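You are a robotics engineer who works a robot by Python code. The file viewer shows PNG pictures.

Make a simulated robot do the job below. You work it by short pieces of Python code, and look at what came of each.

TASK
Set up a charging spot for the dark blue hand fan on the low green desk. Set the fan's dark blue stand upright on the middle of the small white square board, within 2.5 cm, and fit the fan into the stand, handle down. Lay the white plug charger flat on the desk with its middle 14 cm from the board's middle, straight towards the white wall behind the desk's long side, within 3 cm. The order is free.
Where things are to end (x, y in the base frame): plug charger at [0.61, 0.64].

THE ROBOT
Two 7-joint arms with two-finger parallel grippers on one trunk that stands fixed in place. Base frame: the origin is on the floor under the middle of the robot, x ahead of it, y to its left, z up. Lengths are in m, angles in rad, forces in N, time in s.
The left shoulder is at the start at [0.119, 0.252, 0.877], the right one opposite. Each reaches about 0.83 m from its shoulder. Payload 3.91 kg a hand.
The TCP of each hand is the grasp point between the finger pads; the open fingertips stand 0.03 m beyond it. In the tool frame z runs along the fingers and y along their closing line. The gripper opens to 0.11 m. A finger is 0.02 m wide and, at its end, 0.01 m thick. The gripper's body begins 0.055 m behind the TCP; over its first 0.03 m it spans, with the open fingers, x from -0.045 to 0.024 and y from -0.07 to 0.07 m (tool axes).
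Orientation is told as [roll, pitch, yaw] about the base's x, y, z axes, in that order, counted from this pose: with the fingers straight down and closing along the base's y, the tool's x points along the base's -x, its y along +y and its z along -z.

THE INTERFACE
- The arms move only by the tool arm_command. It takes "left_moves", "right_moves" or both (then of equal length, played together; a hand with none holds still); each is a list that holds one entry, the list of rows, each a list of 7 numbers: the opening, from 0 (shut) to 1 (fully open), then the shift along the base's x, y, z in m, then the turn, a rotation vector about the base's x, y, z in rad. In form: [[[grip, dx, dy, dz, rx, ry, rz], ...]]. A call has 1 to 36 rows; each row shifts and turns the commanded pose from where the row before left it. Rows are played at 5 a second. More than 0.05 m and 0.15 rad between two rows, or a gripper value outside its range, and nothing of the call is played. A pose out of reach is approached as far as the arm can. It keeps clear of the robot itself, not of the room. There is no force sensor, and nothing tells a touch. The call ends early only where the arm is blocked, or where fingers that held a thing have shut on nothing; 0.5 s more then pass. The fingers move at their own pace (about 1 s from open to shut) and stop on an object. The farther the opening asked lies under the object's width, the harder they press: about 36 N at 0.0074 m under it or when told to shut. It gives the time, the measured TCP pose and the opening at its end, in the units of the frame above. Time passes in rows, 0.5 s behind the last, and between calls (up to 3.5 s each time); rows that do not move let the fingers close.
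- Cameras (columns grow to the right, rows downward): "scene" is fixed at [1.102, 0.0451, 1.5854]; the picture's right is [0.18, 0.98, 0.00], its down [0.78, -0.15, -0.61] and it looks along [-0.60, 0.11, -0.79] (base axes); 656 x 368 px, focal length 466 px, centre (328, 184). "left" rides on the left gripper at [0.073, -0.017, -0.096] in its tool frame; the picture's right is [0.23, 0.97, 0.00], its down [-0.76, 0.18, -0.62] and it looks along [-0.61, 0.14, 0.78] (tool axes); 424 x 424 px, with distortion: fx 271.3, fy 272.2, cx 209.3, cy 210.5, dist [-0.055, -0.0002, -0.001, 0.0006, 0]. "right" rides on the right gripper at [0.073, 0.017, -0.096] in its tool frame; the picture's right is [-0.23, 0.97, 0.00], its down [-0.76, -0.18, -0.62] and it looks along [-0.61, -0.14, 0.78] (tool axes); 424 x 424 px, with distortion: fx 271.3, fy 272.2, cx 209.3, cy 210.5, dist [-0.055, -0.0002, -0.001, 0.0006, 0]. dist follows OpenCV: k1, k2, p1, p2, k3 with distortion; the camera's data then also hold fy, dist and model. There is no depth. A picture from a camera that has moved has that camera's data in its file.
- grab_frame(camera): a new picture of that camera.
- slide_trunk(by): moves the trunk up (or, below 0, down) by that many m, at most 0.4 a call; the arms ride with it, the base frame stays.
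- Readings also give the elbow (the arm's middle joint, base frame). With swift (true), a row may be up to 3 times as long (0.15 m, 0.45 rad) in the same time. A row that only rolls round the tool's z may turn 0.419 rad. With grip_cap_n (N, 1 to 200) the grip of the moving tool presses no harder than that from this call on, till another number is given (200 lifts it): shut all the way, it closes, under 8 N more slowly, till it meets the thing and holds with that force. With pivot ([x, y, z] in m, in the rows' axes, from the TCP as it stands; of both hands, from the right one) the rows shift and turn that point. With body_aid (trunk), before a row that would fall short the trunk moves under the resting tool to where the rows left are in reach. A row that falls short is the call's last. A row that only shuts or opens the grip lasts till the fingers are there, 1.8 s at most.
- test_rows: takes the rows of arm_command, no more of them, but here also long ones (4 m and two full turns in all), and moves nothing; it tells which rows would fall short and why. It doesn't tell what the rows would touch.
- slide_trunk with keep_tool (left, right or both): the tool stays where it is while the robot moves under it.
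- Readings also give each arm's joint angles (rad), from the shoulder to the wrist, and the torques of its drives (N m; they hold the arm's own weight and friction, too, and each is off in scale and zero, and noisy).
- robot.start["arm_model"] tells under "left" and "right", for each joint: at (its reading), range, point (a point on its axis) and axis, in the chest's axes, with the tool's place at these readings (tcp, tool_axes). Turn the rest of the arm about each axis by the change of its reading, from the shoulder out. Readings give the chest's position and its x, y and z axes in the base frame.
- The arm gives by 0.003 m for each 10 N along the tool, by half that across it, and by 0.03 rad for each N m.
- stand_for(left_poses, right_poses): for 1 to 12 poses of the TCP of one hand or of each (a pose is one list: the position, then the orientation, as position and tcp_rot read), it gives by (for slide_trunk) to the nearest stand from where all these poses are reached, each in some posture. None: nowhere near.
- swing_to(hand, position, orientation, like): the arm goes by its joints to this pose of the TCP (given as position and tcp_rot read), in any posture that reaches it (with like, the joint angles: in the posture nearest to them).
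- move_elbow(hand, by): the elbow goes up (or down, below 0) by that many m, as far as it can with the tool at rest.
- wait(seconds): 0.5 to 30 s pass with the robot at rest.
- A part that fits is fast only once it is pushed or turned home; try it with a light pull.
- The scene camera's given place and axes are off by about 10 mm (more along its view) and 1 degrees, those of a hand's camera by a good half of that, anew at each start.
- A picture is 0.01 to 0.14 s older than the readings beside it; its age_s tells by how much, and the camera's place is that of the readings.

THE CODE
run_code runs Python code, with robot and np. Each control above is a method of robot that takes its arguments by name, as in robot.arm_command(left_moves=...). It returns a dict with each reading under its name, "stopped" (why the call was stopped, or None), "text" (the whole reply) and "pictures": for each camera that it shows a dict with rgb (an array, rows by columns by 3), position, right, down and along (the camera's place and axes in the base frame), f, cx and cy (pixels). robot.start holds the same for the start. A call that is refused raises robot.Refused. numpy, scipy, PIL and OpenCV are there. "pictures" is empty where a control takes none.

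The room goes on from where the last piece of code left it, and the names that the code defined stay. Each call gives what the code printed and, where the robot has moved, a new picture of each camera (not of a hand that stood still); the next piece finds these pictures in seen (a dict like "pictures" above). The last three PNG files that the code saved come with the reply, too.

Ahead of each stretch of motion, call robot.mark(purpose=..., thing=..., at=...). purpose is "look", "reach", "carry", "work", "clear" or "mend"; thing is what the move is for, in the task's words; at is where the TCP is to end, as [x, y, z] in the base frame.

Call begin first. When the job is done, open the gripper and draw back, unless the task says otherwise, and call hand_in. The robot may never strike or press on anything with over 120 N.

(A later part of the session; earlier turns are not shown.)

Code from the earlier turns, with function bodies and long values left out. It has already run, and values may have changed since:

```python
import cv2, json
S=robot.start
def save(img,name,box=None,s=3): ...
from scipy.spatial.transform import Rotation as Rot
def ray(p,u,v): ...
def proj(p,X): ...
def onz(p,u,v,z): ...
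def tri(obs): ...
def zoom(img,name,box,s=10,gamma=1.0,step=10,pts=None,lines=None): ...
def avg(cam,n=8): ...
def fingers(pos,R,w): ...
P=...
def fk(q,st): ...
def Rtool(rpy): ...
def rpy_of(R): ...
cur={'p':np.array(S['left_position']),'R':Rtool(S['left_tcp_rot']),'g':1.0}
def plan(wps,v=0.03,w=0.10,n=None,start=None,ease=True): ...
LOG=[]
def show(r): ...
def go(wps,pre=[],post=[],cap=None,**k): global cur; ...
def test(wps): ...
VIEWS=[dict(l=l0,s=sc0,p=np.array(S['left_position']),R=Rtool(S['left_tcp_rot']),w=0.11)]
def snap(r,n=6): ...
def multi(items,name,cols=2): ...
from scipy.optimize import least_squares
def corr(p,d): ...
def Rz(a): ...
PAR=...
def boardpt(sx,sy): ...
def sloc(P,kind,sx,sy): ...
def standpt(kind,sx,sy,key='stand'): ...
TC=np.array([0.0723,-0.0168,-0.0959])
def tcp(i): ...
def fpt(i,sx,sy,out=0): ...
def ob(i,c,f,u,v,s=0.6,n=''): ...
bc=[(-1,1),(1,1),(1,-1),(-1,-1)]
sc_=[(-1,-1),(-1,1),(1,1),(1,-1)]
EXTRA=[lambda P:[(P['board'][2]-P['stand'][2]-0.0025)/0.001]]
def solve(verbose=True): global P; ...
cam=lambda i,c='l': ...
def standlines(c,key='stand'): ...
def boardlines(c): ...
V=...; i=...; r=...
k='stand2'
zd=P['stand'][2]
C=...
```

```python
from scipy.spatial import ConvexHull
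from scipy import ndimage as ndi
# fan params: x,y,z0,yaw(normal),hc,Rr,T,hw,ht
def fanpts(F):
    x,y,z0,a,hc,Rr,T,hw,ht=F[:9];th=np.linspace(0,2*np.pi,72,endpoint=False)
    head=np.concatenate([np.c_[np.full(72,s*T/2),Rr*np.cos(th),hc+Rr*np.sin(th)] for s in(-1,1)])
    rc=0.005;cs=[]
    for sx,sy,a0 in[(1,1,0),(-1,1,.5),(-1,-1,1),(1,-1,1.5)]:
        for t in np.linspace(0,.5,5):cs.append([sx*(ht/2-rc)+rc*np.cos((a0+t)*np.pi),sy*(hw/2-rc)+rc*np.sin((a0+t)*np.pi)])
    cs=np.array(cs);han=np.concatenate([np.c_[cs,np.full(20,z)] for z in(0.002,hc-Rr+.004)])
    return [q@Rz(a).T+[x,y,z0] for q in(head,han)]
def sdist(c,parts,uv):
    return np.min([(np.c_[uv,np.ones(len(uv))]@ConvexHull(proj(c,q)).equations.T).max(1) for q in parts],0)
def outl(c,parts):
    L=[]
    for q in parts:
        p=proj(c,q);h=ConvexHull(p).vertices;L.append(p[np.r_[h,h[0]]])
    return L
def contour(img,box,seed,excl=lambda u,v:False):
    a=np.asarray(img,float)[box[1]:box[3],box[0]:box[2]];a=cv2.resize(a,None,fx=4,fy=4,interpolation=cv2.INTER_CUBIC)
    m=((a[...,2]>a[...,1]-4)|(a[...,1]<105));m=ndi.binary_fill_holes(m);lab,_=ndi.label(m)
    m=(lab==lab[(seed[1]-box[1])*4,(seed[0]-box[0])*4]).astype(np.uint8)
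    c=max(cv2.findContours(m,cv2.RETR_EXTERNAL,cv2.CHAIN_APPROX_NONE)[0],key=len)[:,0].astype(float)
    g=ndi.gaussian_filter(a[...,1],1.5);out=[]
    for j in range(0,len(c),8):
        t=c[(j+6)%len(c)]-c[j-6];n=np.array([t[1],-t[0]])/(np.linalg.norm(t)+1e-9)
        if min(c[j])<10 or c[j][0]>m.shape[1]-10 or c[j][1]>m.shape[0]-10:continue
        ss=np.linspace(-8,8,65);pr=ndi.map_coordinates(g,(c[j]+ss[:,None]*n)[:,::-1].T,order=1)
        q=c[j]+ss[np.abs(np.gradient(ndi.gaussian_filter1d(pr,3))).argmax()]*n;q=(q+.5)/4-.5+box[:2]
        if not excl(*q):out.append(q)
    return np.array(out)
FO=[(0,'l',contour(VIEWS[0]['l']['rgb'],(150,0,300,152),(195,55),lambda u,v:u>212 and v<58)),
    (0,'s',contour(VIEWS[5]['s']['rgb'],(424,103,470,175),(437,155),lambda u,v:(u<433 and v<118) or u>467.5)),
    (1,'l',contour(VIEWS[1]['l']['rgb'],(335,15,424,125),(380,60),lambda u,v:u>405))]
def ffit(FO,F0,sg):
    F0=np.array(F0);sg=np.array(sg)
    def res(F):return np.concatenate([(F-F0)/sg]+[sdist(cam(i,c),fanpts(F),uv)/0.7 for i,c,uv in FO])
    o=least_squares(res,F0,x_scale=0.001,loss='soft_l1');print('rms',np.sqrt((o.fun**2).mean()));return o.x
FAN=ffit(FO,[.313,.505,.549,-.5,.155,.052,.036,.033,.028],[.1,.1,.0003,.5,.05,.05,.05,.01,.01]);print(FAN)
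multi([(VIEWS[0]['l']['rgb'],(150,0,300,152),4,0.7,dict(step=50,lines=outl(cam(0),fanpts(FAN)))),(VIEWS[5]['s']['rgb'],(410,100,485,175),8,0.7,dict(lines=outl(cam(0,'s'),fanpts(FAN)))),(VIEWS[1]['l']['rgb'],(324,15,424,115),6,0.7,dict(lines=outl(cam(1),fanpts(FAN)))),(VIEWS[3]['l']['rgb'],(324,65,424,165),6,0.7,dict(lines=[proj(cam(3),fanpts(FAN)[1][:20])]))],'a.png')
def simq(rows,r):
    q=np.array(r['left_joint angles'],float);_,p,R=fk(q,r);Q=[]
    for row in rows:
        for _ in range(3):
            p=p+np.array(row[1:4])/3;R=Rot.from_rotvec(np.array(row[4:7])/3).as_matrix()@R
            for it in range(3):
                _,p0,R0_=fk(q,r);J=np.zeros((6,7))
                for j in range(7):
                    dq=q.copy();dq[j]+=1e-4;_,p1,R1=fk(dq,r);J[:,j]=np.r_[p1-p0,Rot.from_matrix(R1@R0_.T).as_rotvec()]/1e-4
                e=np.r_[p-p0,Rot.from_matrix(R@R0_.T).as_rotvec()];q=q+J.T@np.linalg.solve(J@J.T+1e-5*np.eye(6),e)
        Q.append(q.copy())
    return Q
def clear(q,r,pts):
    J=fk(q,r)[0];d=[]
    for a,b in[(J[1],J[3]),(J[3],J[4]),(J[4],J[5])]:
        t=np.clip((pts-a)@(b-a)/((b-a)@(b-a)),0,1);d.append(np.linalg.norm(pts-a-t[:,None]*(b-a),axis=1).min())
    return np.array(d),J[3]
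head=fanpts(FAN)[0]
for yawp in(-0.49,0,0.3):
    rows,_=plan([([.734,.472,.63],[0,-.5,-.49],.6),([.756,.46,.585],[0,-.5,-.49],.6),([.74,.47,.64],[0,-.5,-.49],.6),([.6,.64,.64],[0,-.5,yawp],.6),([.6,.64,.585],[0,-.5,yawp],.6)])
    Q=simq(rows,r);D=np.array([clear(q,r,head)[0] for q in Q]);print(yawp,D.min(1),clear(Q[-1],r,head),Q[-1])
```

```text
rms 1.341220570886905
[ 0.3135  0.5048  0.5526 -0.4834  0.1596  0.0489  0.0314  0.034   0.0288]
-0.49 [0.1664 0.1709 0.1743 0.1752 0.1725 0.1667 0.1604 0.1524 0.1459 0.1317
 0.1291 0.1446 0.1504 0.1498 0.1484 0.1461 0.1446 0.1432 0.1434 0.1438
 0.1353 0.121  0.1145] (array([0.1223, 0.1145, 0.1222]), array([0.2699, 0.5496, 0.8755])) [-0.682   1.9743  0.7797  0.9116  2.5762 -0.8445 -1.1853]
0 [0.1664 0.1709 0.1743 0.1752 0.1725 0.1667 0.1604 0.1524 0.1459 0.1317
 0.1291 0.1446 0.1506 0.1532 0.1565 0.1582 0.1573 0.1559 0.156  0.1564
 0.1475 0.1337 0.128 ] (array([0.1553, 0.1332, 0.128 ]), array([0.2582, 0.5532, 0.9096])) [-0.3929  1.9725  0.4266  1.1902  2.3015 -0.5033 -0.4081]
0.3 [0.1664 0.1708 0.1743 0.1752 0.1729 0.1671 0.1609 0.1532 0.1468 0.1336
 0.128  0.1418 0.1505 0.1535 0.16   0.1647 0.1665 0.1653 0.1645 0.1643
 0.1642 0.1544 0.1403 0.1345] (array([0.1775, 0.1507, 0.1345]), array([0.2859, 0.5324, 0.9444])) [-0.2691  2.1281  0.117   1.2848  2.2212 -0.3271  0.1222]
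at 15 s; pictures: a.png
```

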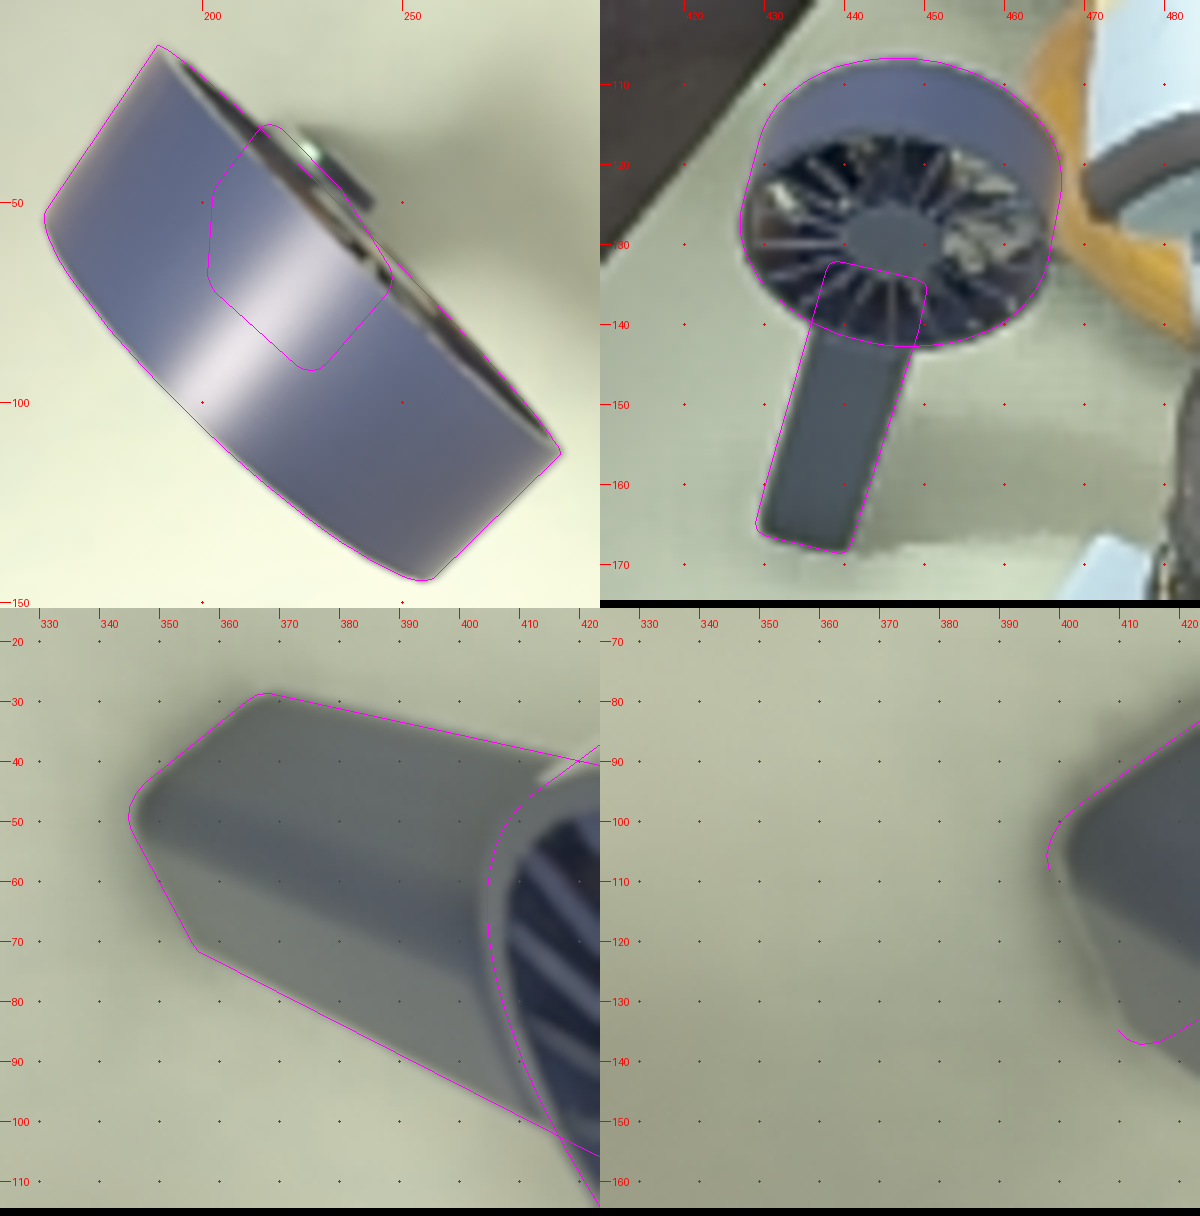

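```python
robot.mark(purpose='reach',thing="white plug charger",at=[0.756,0.461,0.585])
r=go([([0.60,0.52,0.675],[0,-0.15,-0.68],0.7),([0.70,0.487,0.665],[0,-0.44,-0.52],0.7),([0.735,0.472,0.630],[0,-0.52,-0.49],0.7)],v=0.028)
V=snap(r);i=len(VIEWS)-1;print(clear(r['left_joint angles'],r,head))
zoom(V['l']['rgb'],'a.png',(130,70,290,220),7,1.5,step=10,lines=[proj(cam(i),np.r_[C,C[:1]])])
zoom(V['s']['rgb'],'b.png',(445,270,525,345),12,1.2)
```

```text
stopped None
time 17.6
left_position [0.7365, 0.4726, 0.6304]
left_tcp_rot [0.004, -0.515, -0.489]
left_gripper_width 0.0774
left_joint angles [-0.661, 2.328, 0.85, 0.913, 2.419, -0.766, -0.738]
left_joint torques [22.52, 1.77, 2.96, -4.05, 0.04, 0.41, 0.07]
left_elbow [0.3621, 0.4801, 0.8958]
chest position [0.1037, -0.0003, 0.8883]
cmd [0.735 0.472 0.63 ] [-0.   -0.52 -0.49]
view 8
(array([0.1389, 0.1411, 0.1682]), array([0.3632, 0.4782, 0.8962]))
at 18 s; pictures: scene, left, a.png, b.png
```

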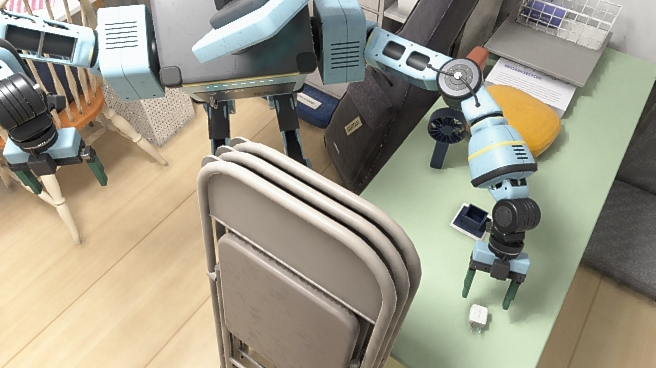

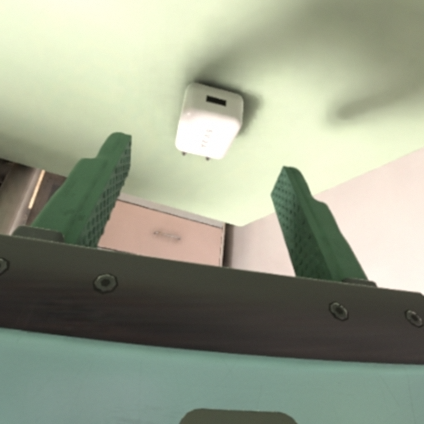

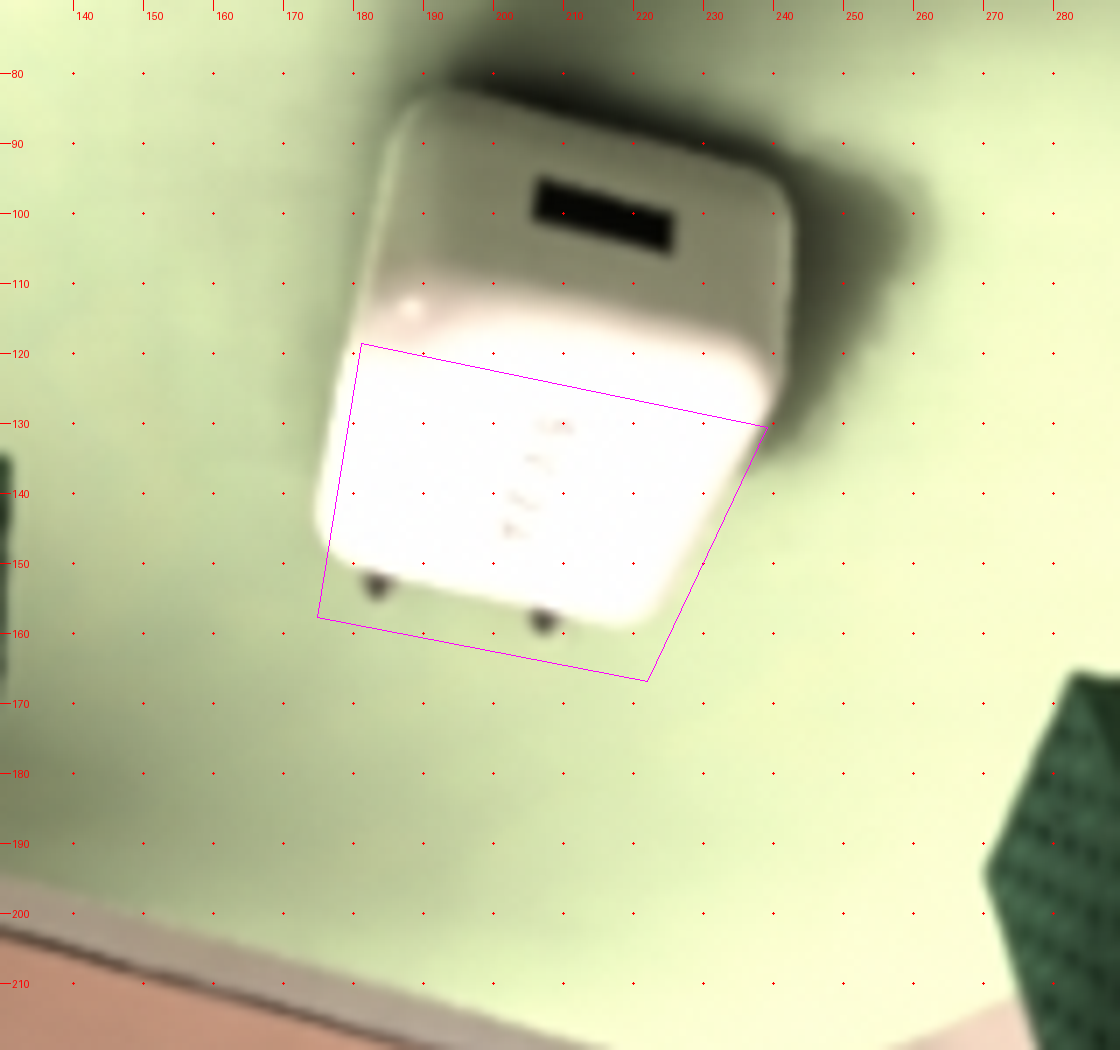

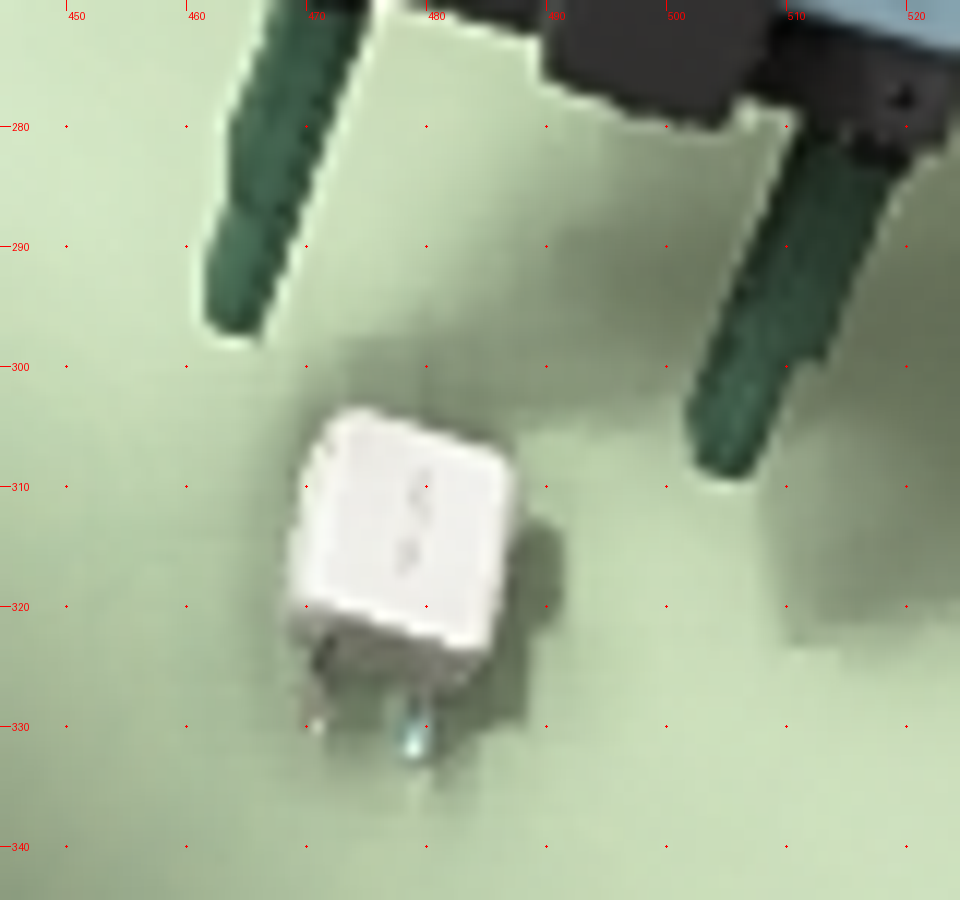

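```python
ob(8,'s',fpt(8,-1,-1),466,297.9,n='f');ob(8,'s',fpt(8,-1,1),502.3,308.7,n='f')
solve(False)
print('text',tri([(cam(8),205.5,138.3),(cam(8,'s'),479,313)]))
print('prongs',tri([(cam(8),183.3,154),(cam(8,'s'),470.7,330.3)]),tri([(cam(8),207,159),(cam(8,'s'),478.8,332.6)]))
print('rear bottom',onz(cam(8),217,87.5,0.5495),onz(cam(8),217,87.5,0.552),'rear top',tri([(cam(8),211,117.5),(cam(8,'s'),480,304.8)]))
print(P['stand'],P['board'])
```

```text
text (array([0.7634, 0.4567, 0.5726]), [0.0002, 0.0002])
prongs (array([0.794 , 0.4281, 0.5608]), [0.0007, 0.0007]) (array([0.8025, 0.4444, 0.5611]), [0.0001, 0.0001])
rear bottom [0.746  0.4667 0.5495] [0.7438 0.4675 0.552 ] rear top (array([0.7455, 0.4658, 0.5731]), [0.0004, 0.0004])
[0.4062 0.361  0.5481 0.1275] [0.5151 0.5393 0.5515 0.7852 0.0451]
at 18 s; pictures: none, as the robot has not moved
```

```python
CH=np.array([0.7635,0.4563,0.561]);Rg=Rtool([0,-.52,-.49])
pg=np.array([*CH[:2],0.5585])+0.004*np.array([np.cos(-.49),np.sin(-.49),0])-0.03*Rg[:,2];print(pg)
robot.mark(purpose='reach',thing="white plug charger",at=[float(a) for a in pg])
r=go([(pg,[0,-0.52,-0.49],0.58)],v=0.018,post=[[0,0,0,0,0,0,0]],cap=25)
V=snap(r);i=len(VIEWS)-1;print(clear(r['left_joint angles'],r,head))
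zoom(V['l']['rgb'],'a.png',(110,70,310,250),5,1.5,step=10)
```

```text
[0.7539 0.4614 0.5845]
stopped None
time 20.7
left_position [0.7532, 0.461, 0.5854]
left_tcp_rot [0.003, -0.52, -0.491]
left_gripper_width 0.035
left_joint angles [-0.833, 2.429, 0.935, 0.719, 2.485, -0.763, -0.829]
left_joint torques [22.79, 0.58, 2.51, -4.64, 0.14, 0.31, 0.0]
left_elbow [0.3875, 0.4503, 0.8598]
chest position [0.1037, -0.0002, 0.8883]
cmd [0.7539 0.4614 0.5845] [-0.   -0.52 -0.49]
view 9
(array([0.1185, 0.1203, 0.1626]), array([0.3859, 0.4512, 0.8559]))
at 21 s; pictures: scene, left, a.png
```

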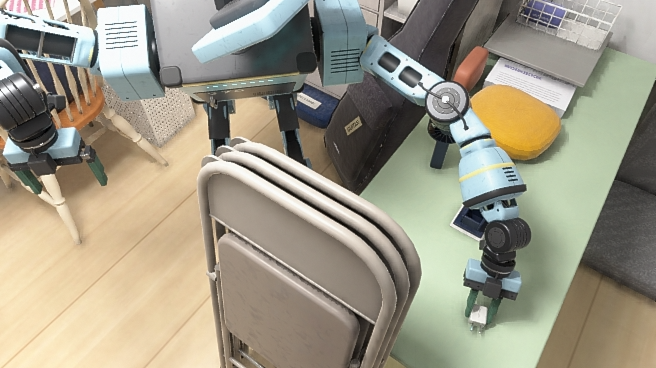

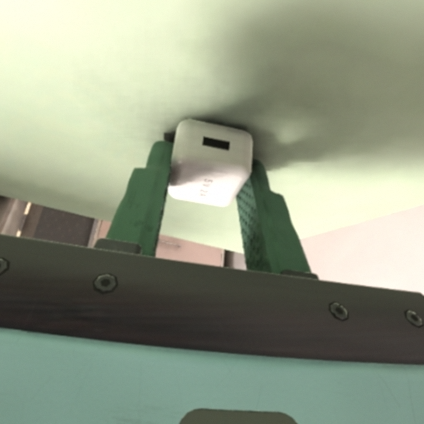

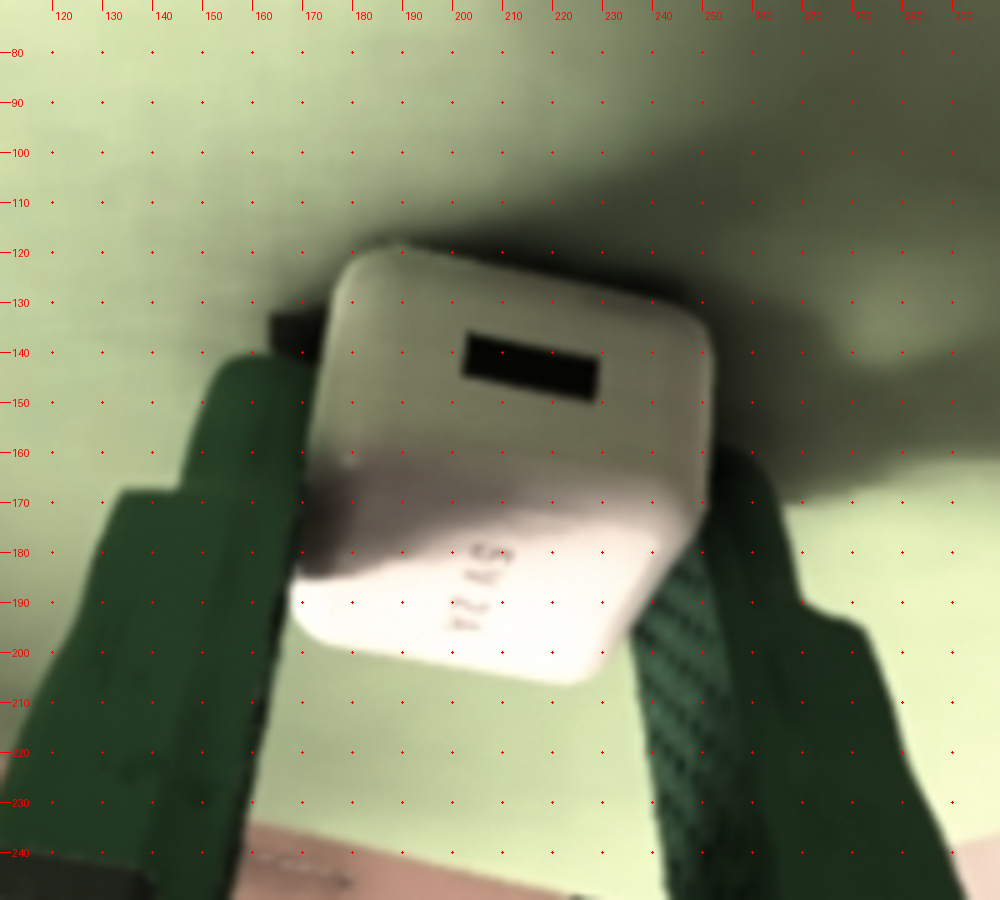

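```python
pt=np.array([0.6115-0.011,0.639,0.5845])
wps=[([0.743,0.47,0.62],[0,-.52,-.47],0),([0.675,0.555,0.645],[0,-.52,-.25],0),([0.612,0.627,0.63],[0,-.52,-.03],0),(pt+[0,0,0.018],[0,-.52,0],0)]
Q=simq(plan(wps,v=0.028)[0],r);print(np.array([clear(q,r,head)[0] for q in Q]).min(1),Q[-1],test(wps))
robot.mark(purpose='carry',thing="white plug charger",at=[float(a) for a in pt])
r=go(wps,v=0.028)
V=snap(r);i=len(VIEWS)-1;print(clear(r['left_joint angles'],r,head))
zoom(V['l']['rgb'],'a.png',(110,70,310,250),5,1.5,step=10)
```

```text
[0.122  0.1302 0.1367 0.1433 0.1478 0.1508 0.1526 0.1506 0.1472 0.1432
 0.1353 0.131 ] [-0.3703  1.9134  0.5131  1.225   2.1408 -0.552  -0.3157] every row is in reach
stopped None
time 23.5
left_position [0.6003, 0.6397, 0.6029]
left_tcp_rot [0.006, -0.522, -0.004]
left_gripper_width 0.035
left_joint angles [-0.386, 1.899, 0.55, 1.23, 2.1, -0.56, -0.298]
left_joint torques [14.38, 6.59, 4.25, -3.87, -0.14, 0.42, -0.08]
left_elbow [0.2386, 0.5614, 0.9045]
chest position [0.1036, -0.0002, 0.8883]
cmd [0.6005 0.639  0.6025] [ 0.   -0.52  0.  ]
view 10
(array([0.1581, 0.1336, 0.1292]), array([0.2395, 0.5618, 0.904 ]))
at 24 s; pictures: scene, left, a.png
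```

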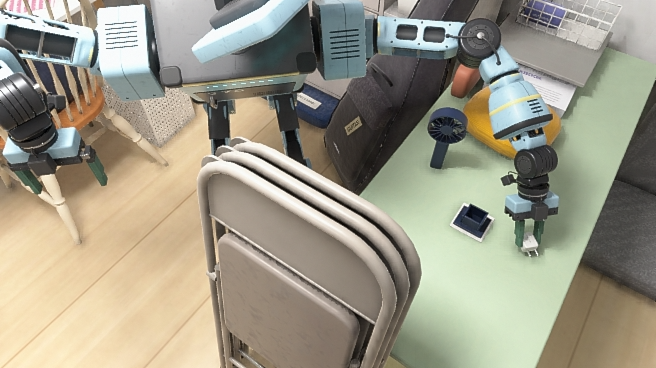

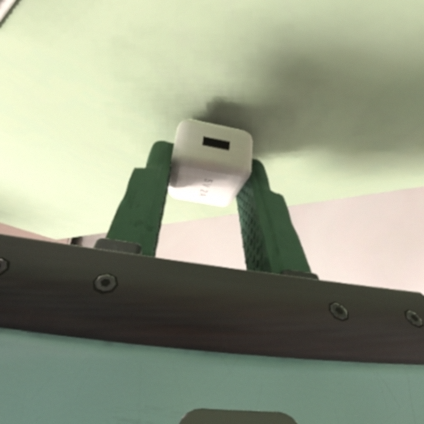

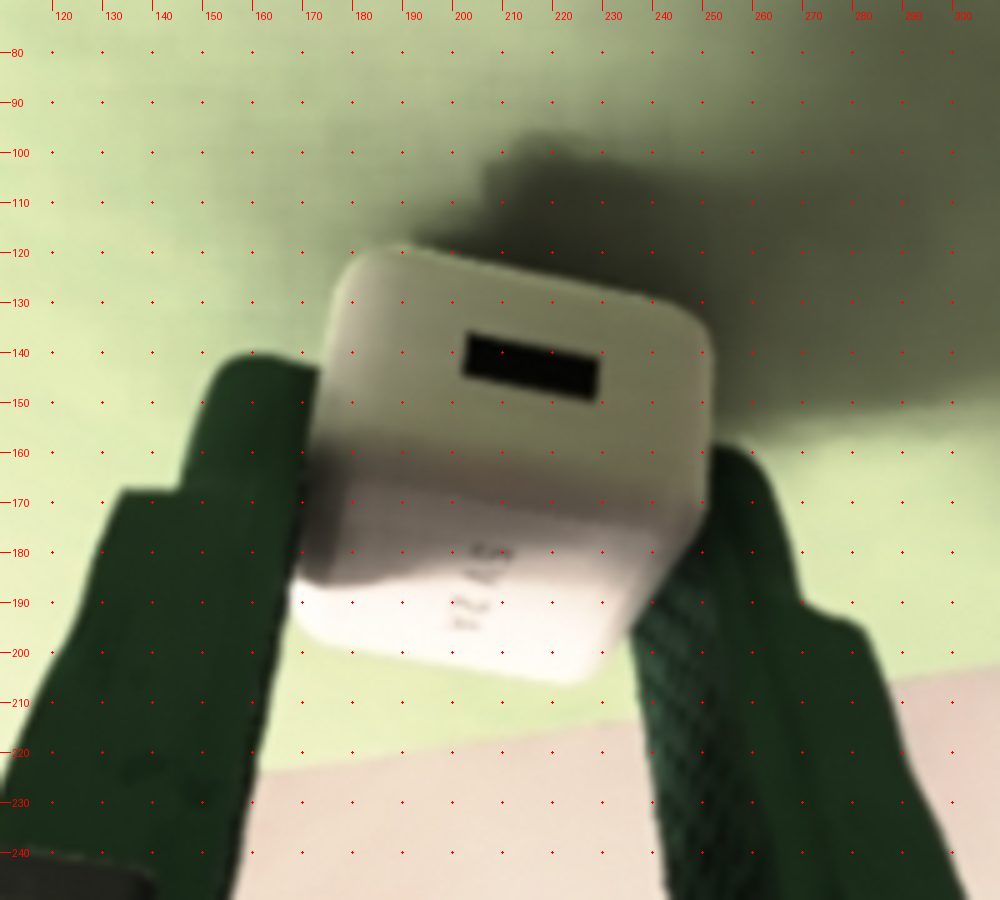

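```python
r=go([(pt,[0,-.52,0],0)],v=0.01)
if r['stopped'] is None and abs(r['left_position'][2]-pt[2])<0.003:
    robot.mark(purpose='clear',thing="white plug charger",at=[0.575,0.636,0.65])
    cur['g']=0.6
    r=go([([0.575,0.636,0.65],[0,-0.48,0.0],0.62)],pre=[[0.6,0,0,0,0,0,0]],v=0.028)
    V=snap(r);i=len(VIEWS)-1
    zoom(V['l']['rgb'],'a.png',(130,50,290,200),7,1.5,step=10)
    zoom(V['s']['rgb'],'b.png',(440,185,560,275),9,1.2)
    wps=[([0.52,0.605,0.765],[0,-.25,.38],.68),([0.41,0.55,0.832],[0,-.05,.85],.75),([0.3135,0.5048,0.818],[0,0,1.088],.8)]
    Q=simq(plan(wps,v=0.028)[0],r)
    for q in Q:print(q,clear(q,r,head))
    print(test(wps))
```

```text
stopped None
time 24.7
left_position [0.6, 0.6398, 0.5851]
left_tcp_rot [0.006, -0.522, -0.004]
left_gripper_width 0.035
left_joint angles [-0.463, 1.915, 0.578, 1.206, 2.147, -0.522, -0.333]
left_joint torques [13.84, 5.99, 4.11, -4.35, 0.06, 0.41, -0.08]
left_elbow [0.2471, 0.5595, 0.8964]
chest position [0.1036, -0.0002, 0.8883]
cmd [0.6005 0.639  0.5845] [ 0.   -0.52  0.  ]
stopped None
time 26.5
left_position [0.5745, 0.6379, 0.6503]
left_tcp_rot [-0.001, -0.479, -0.002]
left_gripper_width 0.0691
left_joint angles [-0.094, 1.789, 0.466, 1.358, 1.888, -0.757, -0.166]
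left_joint torques [12.25, 9.46, 5.12, -2.18, -0.13, 0.34, -0.04]
left_elbow [0.201, 0.5716, 0.9133]
chest position [0.1036, -0.0001, 0.8883]
cmd [0.575 0.636 0.65 ] [ 0.   -0.48  0.  ]
view 11
[-0.0506  1.7852  0.4539  1.3745  1.8501 -0.798  -0.1123] (array([0.1853, 0.1591, 0.1495]), array([0.1967, 0.5743, 0.9142]))
[ 0.041   1.7768  0.4337  1.4101  1.7789 -0.896  -0.0017] (array([0.1909, 0.1672, 0.1584]), array([0.1909, 0.5751, 0.9186]))
[ 0.1525  1.7663  0.4181  1.4551  1.7093 -1.0359  0.1317] (array([0.1971, 0.1774, 0.1703]), array([0.1836, 0.576 , 0.9231]))
[ 0.2467  1.7572  0.4113  1.4958  1.6651 -1.1699  0.2492] (array([0.202 , 0.1863, 0.1808]), array([0.1774, 0.5768, 0.9263]))
[ 0.328   1.7476  0.4091  1.5346  1.6366 -1.2955  0.3593] (array([0.2057, 0.1937, 0.1897]), array([0.1717, 0.5775, 0.928 ]))
[ 0.3997  1.7351  0.4095  1.574   1.6168 -1.413   0.4677] (array([0.2081, 0.1992, 0.1963]), array([0.1664, 0.5783, 0.9278]))
[ 0.4738  1.7139  0.4146  1.6162  1.6051 -1.5386  0.5814] (array([0.2092, 0.2032, 0.2013]), array([0.1605, 0.5796, 0.9247]))
[ 0.5512  1.6803  0.4276  1.6624  1.5997 -1.6747  0.7023] (array([0.2084, 0.2048, 0.2039]), array([0.1543, 0.5814, 0.9173]))
[ 0.626   1.631   0.4521  1.7146  1.5956 -1.816   0.8293] (array([0.2046, 0.2023, 0.2025]), array([0.1489, 0.5833, 0.9044]))
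[ 0.6893  1.5633  0.4933  1.7756  1.5888 -1.9576  0.9593] (array([0.1971, 0.1945, 0.1955]), array([0.1453, 0.5848, 0.885 ]))
[ 0.7302  1.4788  0.554   1.8488  1.5778 -2.0909  1.0854] (array([0.1863, 0.1815, 0.1827]), array([0.1436, 0.5848, 0.8595]))
[ 0.7464  1.3917  0.6283  1.9302  1.5751 -2.2095  1.2053] (array([0.1754, 0.1674, 0.1685]), array([0.1428, 0.5825, 0.8328]))
[ 0.7488  1.3127  0.7064  2.0139  1.5962 -2.3142  1.3272] (array([0.1671, 0.156 , 0.1568]), array([0.1416, 0.5786, 0.8087]))
[ 0.7426  1.2357  0.7853  2.1018  1.6362 -2.4062  1.4508] (array([0.1608, 0.1464, 0.1467]), array([0.1396, 0.5732, 0.7852]))
[ 0.7325  1.1801  0.8418  2.1669  1.6724 -2.463   1.5363] (array([0.1578, 0.1405, 0.1406]), array([0.1373, 0.5681, 0.7684]))
[ 0.7263  1.1554  0.8667  2.1958  1.6892 -2.4854  1.5717] (array([0.1569, 0.1383, 0.1382]), array([0.1359, 0.5656, 0.7609]))
every row is in reach
at 26 s; pictures: scene, left, a.png, b.png
```

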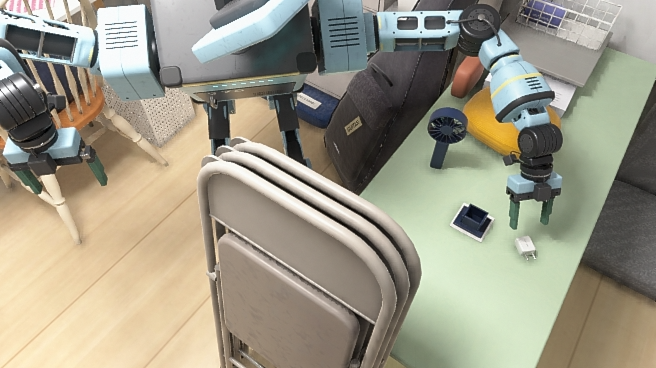

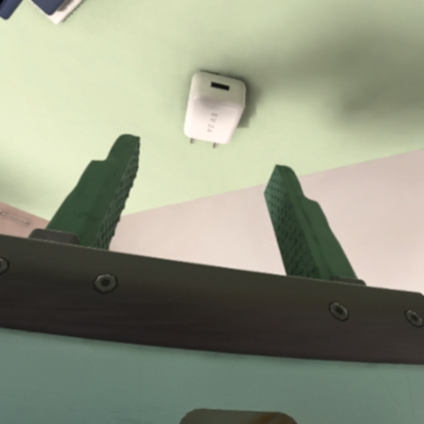

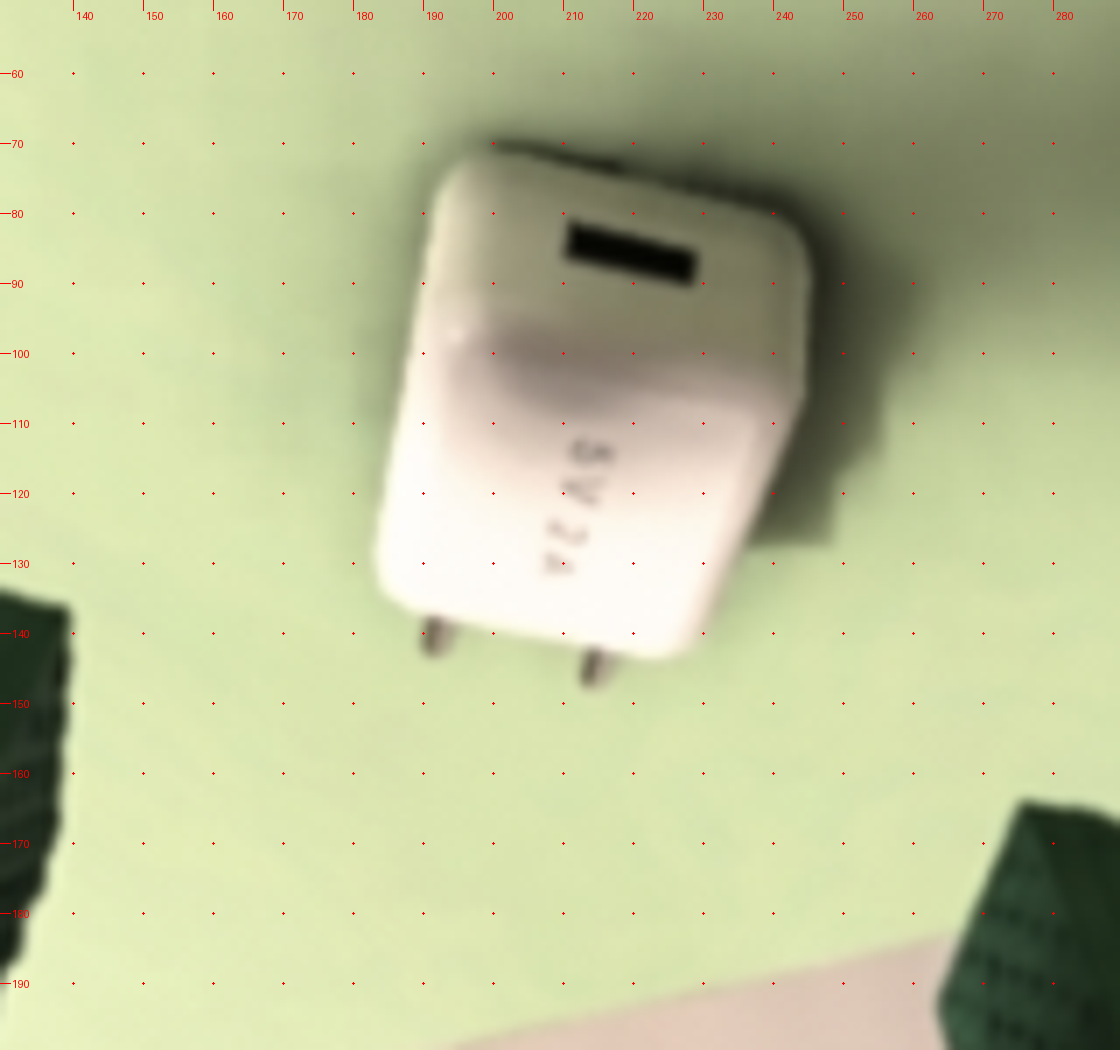

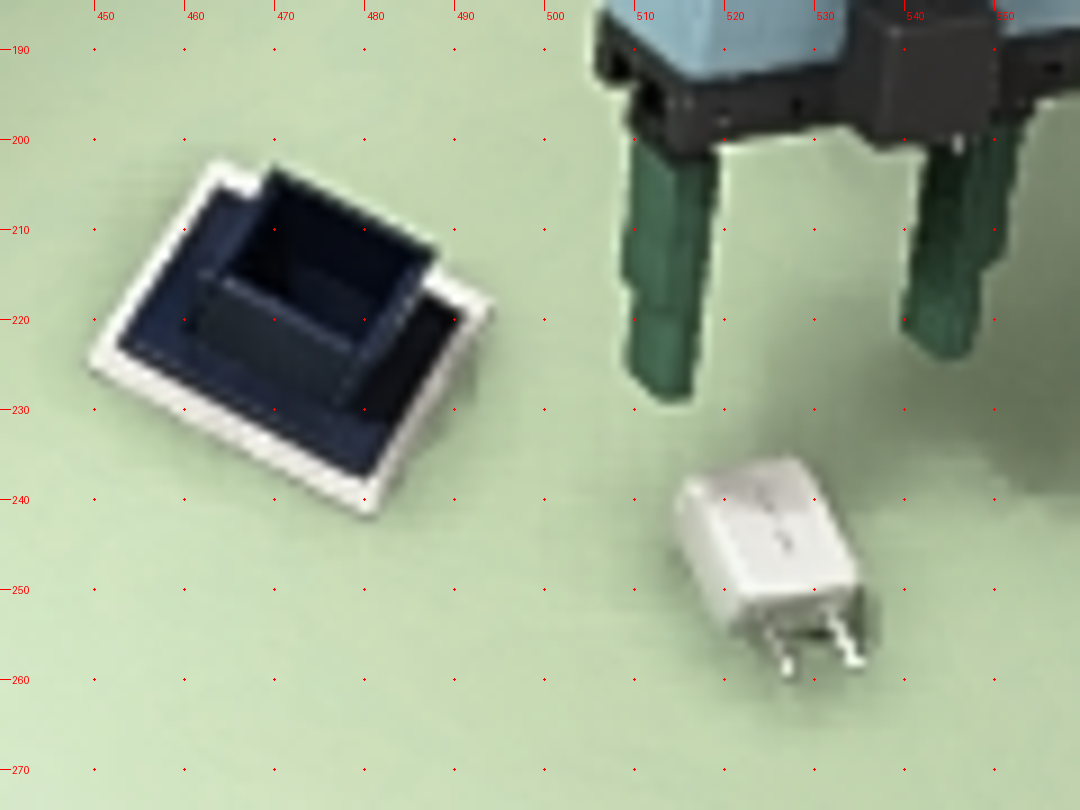

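```python
X,e=tri([(cam(11),211.5,122.5),(cam(11,'s'),525.8,243)]);print('charger',X,e,np.linalg.norm(X[:2]-P['board'][:2]))
def elbowq(r,by):
    q0=np.array(r['left_joint angles'],float);J,p,R=fk(q0,r);q=q0
    for b in np.linspace(0,by,6)[1:]:
        def res(q):
            J1,p1,R1=fk(q,r);return np.r_[p1-p,0.2*Rot.from_matrix(R1@R.T).as_rotvec(),J1[3][2]-J[3][2]-b]
        q=least_squares(res,q).x
    return q
for by in(0.05,0.07,0.085,0.10):
    r2=dict(r);r2['left_joint angles']=elbowq(r,by);print(by,r2['left_joint angles'],clear(r2['left_joint angles'],r,head))
    Q=simq(plan(wps,v=0.028)[0],r2);print('   ',Q[-1],clear(Q[-1],r,head))
```

```text
charger [0.6113 0.6396 0.5717] [0.0001, 0.0001] 0.13897328474885187
0.05 [ 0.0695  1.986   0.0408  1.3581  2.2834 -0.5661 -0.341 ] (array([0.205 , 0.1818, 0.1632]), array([0.226, 0.556, 0.962]))
    [ 0.9504  2.7596 -0.7492  2.1961  2.6002 -0.9117  0.7068] (array([0.3078, 0.4025, 0.2463]), array([0.0774, 0.395 , 1.174 ]))
0.07 [ 0.0644  2.0857 -0.0864  1.3582  2.5461 -0.4945 -0.4999] (array([0.2141, 0.1931, 0.1685]), array([0.2429, 0.5429, 0.982 ]))
    [ 0.7906  2.9113 -0.8297  2.1961  2.8807 -0.8212  0.4287] (array([0.3078, 0.4124, 0.2463]), array([0.123 , 0.3495, 1.1943]))
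0.085 [ 0.0411  2.176  -0.1867  1.3582  2.8334 -0.4515 -0.6938] (array([0.2214, 0.2023, 0.1723]), array([0.2599, 0.5288, 0.997 ]))
    [ 0.654   3.0249 -0.9115  2.1961  3.1411 -0.7966  0.1703] (array([0.3078, 0.4157, 0.2463]), array([0.1654, 0.3142, 1.1997]))
0.1 [-0.0094  2.2982 -0.3135  1.3581  3.2769 -0.4397 -1.0088] (array([0.2297, 0.2116, 0.1764]), array([0.2855, 0.5067, 1.012 ]))
    [ 0.4618  3.1551 -1.0408  2.196   3.4797 -0.8388 -0.1657] (array([0.3078, 0.4115, 0.2463]), array([0.225 , 0.2733, 1.1907]))
at 26 s; pictures: none, as the robot has not moved
```

```python
def swivel(q,r):
    J=fk(q,r)[0];a=J[5]-J[1];a/=np.linalg.norm(a);e=J[3]-J[1];e-=a*(e@a);up=np.array([0,0,1.]);up-=a*a[2];up/=np.linalg.norm(up);return round(np.degrees(np.arctan2(e@np.cross(up,a),e@up)),1)
prev=S
for L in LOG:
    st={'p':np.array(prev['left_position']),'R':Rtool(prev['left_tcp_rot']),'g':1}
    q=simq(plan([(L['left_position'],L['left_tcp_rot'],1)],start=st)[0],prev)[-1]
    print(L['left_position'],swivel(L['left_joint angles'],L),swivel(q,L),L['left_joint angles'],[l for l in L['text'].split('\n') if 'allow' in l]);prev=L
print(swivel(S['left_joint angles'],S))
rows=plan(wps,v=0.028)[0]
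for a in(1.5,2,2.5,3,-3,-3.5,-4,-4.5,-5):
    n=int(np.ceil(abs(a)/0.4));print(a,robot.test_rows(left_moves=[rows+[[.8,0,0,0,0,0,a/n]]*n])['text'][:200])
```

```text
[0.3978, 0.3637, 0.7691] 55.9 59.0 [0.702, 2.217, 0.026, 2.32, 2.066, -1.133, 0.782] ["left joints allow a turn about the tool's z of: [3.84, -2.443]"]
[0.4074, 0.3582, 0.6175] 42.6 42.0 [0.099, 2.279, 0.089, 2.307, 1.564, -0.773, 1.155] ["left joints allow a turn about the tool's z of: [4.014, -1.92]"]
[0.3816, 0.3759, 0.6305] 46.8 46.1 [0.333, 2.171, -0.096, 2.377, 1.602, -0.799, 1.023] ["left joints allow a turn about the tool's z of: [4.014, -2.094]"]
[0.3801, 0.3754, 0.5966] 45.4 45.3 [0.175, 2.149, -0.049, 2.349, 1.468, -0.756, 1.103] ["left joints allow a turn about the tool's z of: [4.014, -1.92]"]
[0.5143, 0.5409, 0.6172] 52.9 51.5 [-0.058, 2.023, 0.257, 1.574, 1.939, -1.009, -0.656] ["left joints allow a turn about the tool's z of: [2.269, -4.189]"]
[0.5152, 0.5393, 0.6016] 51.1 51.1 [-0.119, 2.033, 0.272, 1.56, 1.939, -0.965, -0.653] ["left joints allow a turn about the tool's z of: [2.269, -4.189]"]
[0.5144, 0.5381, 0.6557] 55.4 56.5 [0.08, 2.025, 0.211, 1.599, 1.955, -1.089, -0.654] ["left joints allow a turn about the tool's z of: [2.269, -4.189]"]
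[0.7365, 0.4726, 0.6304] 55.9 52.3 [-0.661, 2.328, 0.85, 0.913, 2.419, -0.766, -0.738] ["left joints allow a turn about the tool's z of: [2.269, -3.84]"]
[0.7532, 0.461, 0.5854] 55.1 54.8 [-0.833, 2.429, 0.935, 0.719, 2.485, -0.763, -0.829] ["left joints allow a turn about the tool's z of: [2.269, -3.84]"]
[0.6003, 0.6397, 0.6029] 56.5 54.5 [-0.386, 1.899, 0.55, 1.23, 2.1, -0.56, -0.298] ["left joints allow a turn about the tool's z of: [2.793, -3.665]"]
[0.6, 0.6398, 0.5851] 54.4 54.4 [-0.463, 1.915, 0.578, 1.206, 2.147, -0.522, -0.333] ["left joints allow a turn about the tool's z of: [2.793, -3.665]"]
[0.5745, 0.6379, 0.6503] 67.5 67.1 [-0.094, 1.789, 0.466, 1.358, 1.888, -0.757, -0.166] ["left joints allow a turn about the tool's z of: [2.793, -3.665]"]
68.9
1.5 every row is in reach
2 left hand would fall short: row 21 (row 21: joint 1, 7 at its end (1 is at the shoulder); short by 0.001 m and 0.367 rad; another posture of the arm reaches the last pose; with body_aid the robot look
2.5 left hand would fall short: row 21, 22, 23 (row 21: joint 1, 7 at its end (1 is at the shoulder); short by 0.002 m and 0.157 rad; another posture of the arm reaches the last pose; with body_aid the ro
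3 left hand would fall short: row 21, 22, 23, 24 (row 21: joint 1, 7 at its end (1 is at the shoulder); short by 0.001 m and 0.244 rad; another posture of the arm reaches the last pose; with body_aid th
-3 every row is in reach
-3.5 every row is in reach
-4 every row is in reach
-4.5 every row is in reach
-5 left hand would fall short: row 28, 29 (row 28: joint 6, 7 at its end (1 is at the shoulder); short by 0.001 m and 0.14 rad; another posture of the arm reaches the last pose; with body_aid the robot l
at 26 s; pictures: scene
```

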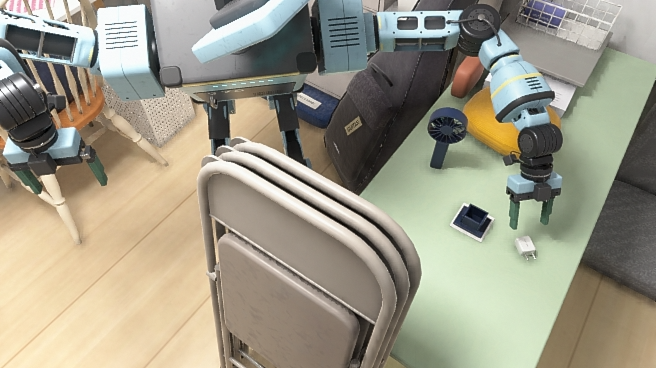

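```python
wps=[([0.52,0.605,0.755],[0,-.25,.38],.68),([0.42,0.555,0.82],[0,-.05,.85],.75),([0.3135,0.5048,0.815],[0,0,1.088],.8)]
for by in(0.02,0.025,0.03,0.035,0.04):
    r2=dict(r);r2['left_joint angles']=elbowq(r,by)
    Q=simq(plan(wps,v=0.028)[0],r2);print(by,swivel(r2['left_joint angles'],r),[float(swivel(q,r)) for q in Q[::3]],Q[-1],clear(Q[-1],r,head))
```

```text
0.02 60.2 [60.7, 61.8, 59.5, 57.6, 55.3, 54.1] [ 1.2643  2.435  -0.6665  2.2003  2.209  -1.208   1.0896] (array([0.3075, 0.364 , 0.2433]), array([0.0184, 0.4821, 1.0954]))
0.025 58.3 [58.5, 57.1, 53.5, 51.0, 48.7, 47.8] [ 1.1896  2.5087 -0.6762  2.2003  2.2789 -1.1292  1.0214] (array([0.3078, 0.3742, 0.2433]), array([0.028 , 0.4639, 1.1167]))
0.03 56.4 [56.3, 52.8, 48.3, 45.5, 43.2, 42.4] [ 1.1279  2.5714 -0.6893  2.2003  2.3458 -1.0655  0.9559] (array([0.3078, 0.382 , 0.2433]), array([0.0382, 0.4477, 1.1334]))
0.035 54.4 [54.0, 49.0, 43.9, 40.7, 38.3, 37.7] [ 1.0746  2.626  -0.7041  2.2003  2.4107 -1.0129  0.8921] (array([0.3078, 0.3883, 0.2433]), array([0.0485, 0.4329, 1.1468]))
0.04 52.4 [51.8, 45.4, 39.8, 36.4, 34.0, 33.4] [ 1.0269  2.6747 -0.7199  2.2003  2.4747 -0.9686  0.8291] (array([0.3078, 0.3934, 0.2433]), array([0.0589, 0.4194, 1.1577]))
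at 26 s; pictures: none, as the robot has not moved
```

```python
cands=[wps,
 [([0.51,0.60,0.70],[0,-.2,.35],.68),([0.44,0.56,0.775],[0,-.02,.75],.75),([0.385,0.535,0.812],[0,0,.98],.78),([0.3135,0.5048,0.812],[0,0,1.088],.8)],
 [([0.515,0.60,0.725],[0,-.2,.35],.68),([0.44,0.56,0.795],[0,-.02,.75],.75),([0.385,0.535,0.815],[0,0,.98],.78),([0.3135,0.5048,0.812],[0,0,1.088],.8)]]
def handpts(w):
    g=np.array([[x,y,z] for x in(-.045,-.01,.03) for y in(-.07,-.035,0,.035,.07) for z in(-.055,-.085,-.11)])
    f=np.array([[x,s*(w/2+y),z] for x in(-.01,.01) for s in(-1,1) for y in(0,.015) for z in(.03,0,-.03)])
    c=np.array([TC+[x,y,z] for x in(-.025,.025) for y in(-.025,.025) for z in(-.04,.015)])
    return np.r_[g,f,c]
for W in cands:
    for by in(-0.01,0.0001,0.01):
        r2=dict(r);r2['left_joint angles']=elbowq(r,by)
        Q=simq(plan(W,v=0.028)[0],r2);print(by,[float(swivel(q,r)) for q in Q[::3]],Q[-1],clear(Q[-1],r,head)[1])
    d=[]
    for q in Q:
        _,p,R=fk(q,r);d.append(np.linalg.norm((handpts(.085)@R.T+p)[:,None]-head[None],axis=2).min())
    print('hand clr',np.array(d))
```

```text
-0.01 [72.6, 84.8, 94.7, 106.7, 121.5, 131.4] [ 0.4659  1.2164  1.0333  2.2     1.7151 -2.359   1.5412] [0.1082 0.5729 0.7826]
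0.0001 [68.9, 80.4, 90.9, 107.3, 127.7, 138.6] [ 0.7014  1.1535  0.8794  2.2     1.6822 -2.4739  1.5635] [0.1328 0.5655 0.7602]
0.01 [65.0, 72.4, 76.7, 79.4, 74.0, 70.8] [ 1.4895  2.2381 -0.68    2.2003  2.0568 -1.4352  1.2368] [0.0055 0.5251 1.0307]
hand clr [0.0914 0.0905 0.0967 0.0971 0.1007 0.1008 0.1061 0.1154 0.1089 0.089
 0.0693 0.0527 0.0382 0.0292 0.0326 0.0351]
-0.01 [71.8, 80.0, 89.8, 100.8, 116.0, 128.6] [ 0.4148  1.2184  1.0643  2.2041  1.7122 -2.3364  1.5325] [0.1031 0.5733 0.7845]
0.0001 [68.1, 75.7, 87.0, 101.6, 120.6, 135.0] [ 0.6334  1.1653  0.9184  2.2041  1.6822 -2.4388  1.5516] [0.1246 0.5671 0.7639]
0.01 [64.3, 68.2, 72.5, 73.4, 69.6, 66.1] [ 1.4195  2.2917 -0.6765  2.2044  2.0896 -1.361   1.2015] [0.0076 0.5143 1.0495]
hand clr [0.0899 0.0834 0.0789 0.0796 0.0762 0.0667 0.0644 0.0697 0.0802 0.0813
 0.0632 0.05   0.0412 0.029  0.0233 0.0299 0.0332]
-0.01 [72.1, 81.6, 91.4, 104.1, 121.0, 131.0] [ 0.4508  1.2112  1.0391  2.2041  1.7077 -2.3517  1.5355] [0.1062 0.5725 0.7813]
0.0001 [68.4, 77.0, 87.3, 104.8, 127.3, 138.2] [ 0.6849  1.1489  0.8868  2.2041  1.6738 -2.4669  1.5563] [0.1307 0.565  0.7587]
0.01 [64.5, 69.2, 73.1, 75.6, 70.5, 67.9] [ 1.4484  2.2684 -0.6806  2.2044  2.0729 -1.3889  1.2175] [0.0066 0.5191 1.0414]
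hand clr [0.0905 0.0867 0.0876 0.0868 0.086  0.083  0.0873 0.0968 0.0982 0.0781
 0.0593 0.0452 0.0327 0.0252 0.0304 0.0332]
at 26 s; pictures: none, as the robot has not moved
```

```python
robot.mark(purpose='reach',thing="dark blue hand fan",at=[0.3135,0.5048,0.722])
r=robot.move_elbow(hand='left',by=0.02);LOG.append(r);show(r)
Q=simq(plan(wps,v=0.028)[0],r);print([float(swivel(q,r)) for q in Q[::3]],Q[-1],clear(Q[-1],r,head)[1]);print(robot.test_rows(left_moves=[plan(wps,v=0.028)[0]])['text'])
```

```text
stopped None
time 27.5
left_position [0.5748, 0.6377, 0.6507]
left_tcp_rot [-0.003, -0.481, -0.001]
left_gripper_width 0.0691
left_joint angles [0.01, 1.861, 0.264, 1.356, 2.021, -0.682, -0.213]
left_joint torques [11.78, 10.91, 5.23, -3.92, -0.05, 0.36, -0.02]
left_elbow [0.2097, 0.5692, 0.9349]
chest position [0.1036, -0.0002, 0.8886]
[60.7, 62.0, 59.8, 57.9, 55.5, 54.3] [ 1.2664  2.4314 -0.6667  2.1993  2.2072 -1.2108  1.0925] [0.0183 0.4829 1.0948]
every row is in reach
at 28 s; pictures: scene
```

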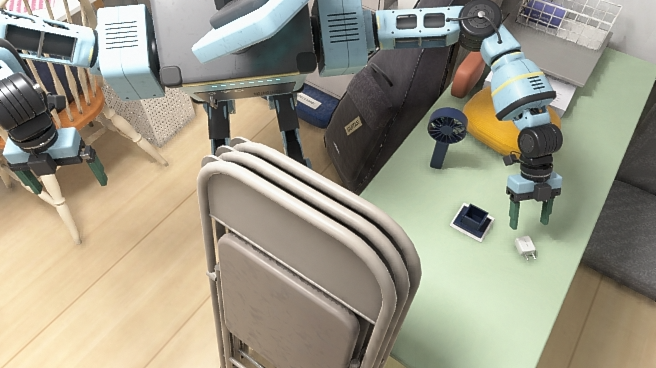

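```python
r=go(wps,v=0.028)
V=snap(r);i=len(VIEWS)-1
zoom(V['l']['rgb'],'a.png',(0,0,424,300),3,0.7,step=50,lines=outl(cam(i),fanpts(FAN))+standlines(cam(i),'stand3'))
zoom(V['s']['rgb'],'b.png',(410,50,520,180),8,0.8,lines=outl(cam(i,'s'),fanpts(FAN))+[proj(cam(i,'s'),L) for L in fingers(V['p'],V['R'],V['w'])])
```

```text
stopped None
time 31.2
left_position [0.3131, 0.5053, 0.8149]
left_tcp_rot [-0.001, -0.001, 1.084]
left_gripper_width 0.0871
left_joint angles [1.375, 2.33, -0.667, 2.201, 2.124, -1.321, 1.169]
left_joint torques [0.76, 9.36, 3.65, -4.8, -0.07, -0.19, -0.09]
left_elbow [0.0094, 0.5033, 1.0631]
chest position [0.1037, -0.0002, 0.8886]
cmd [0.3135 0.5048 0.815 ] [0.    0.    1.088]
view 12
at 31 s; pictures: scene, left, a.png, b.png
```

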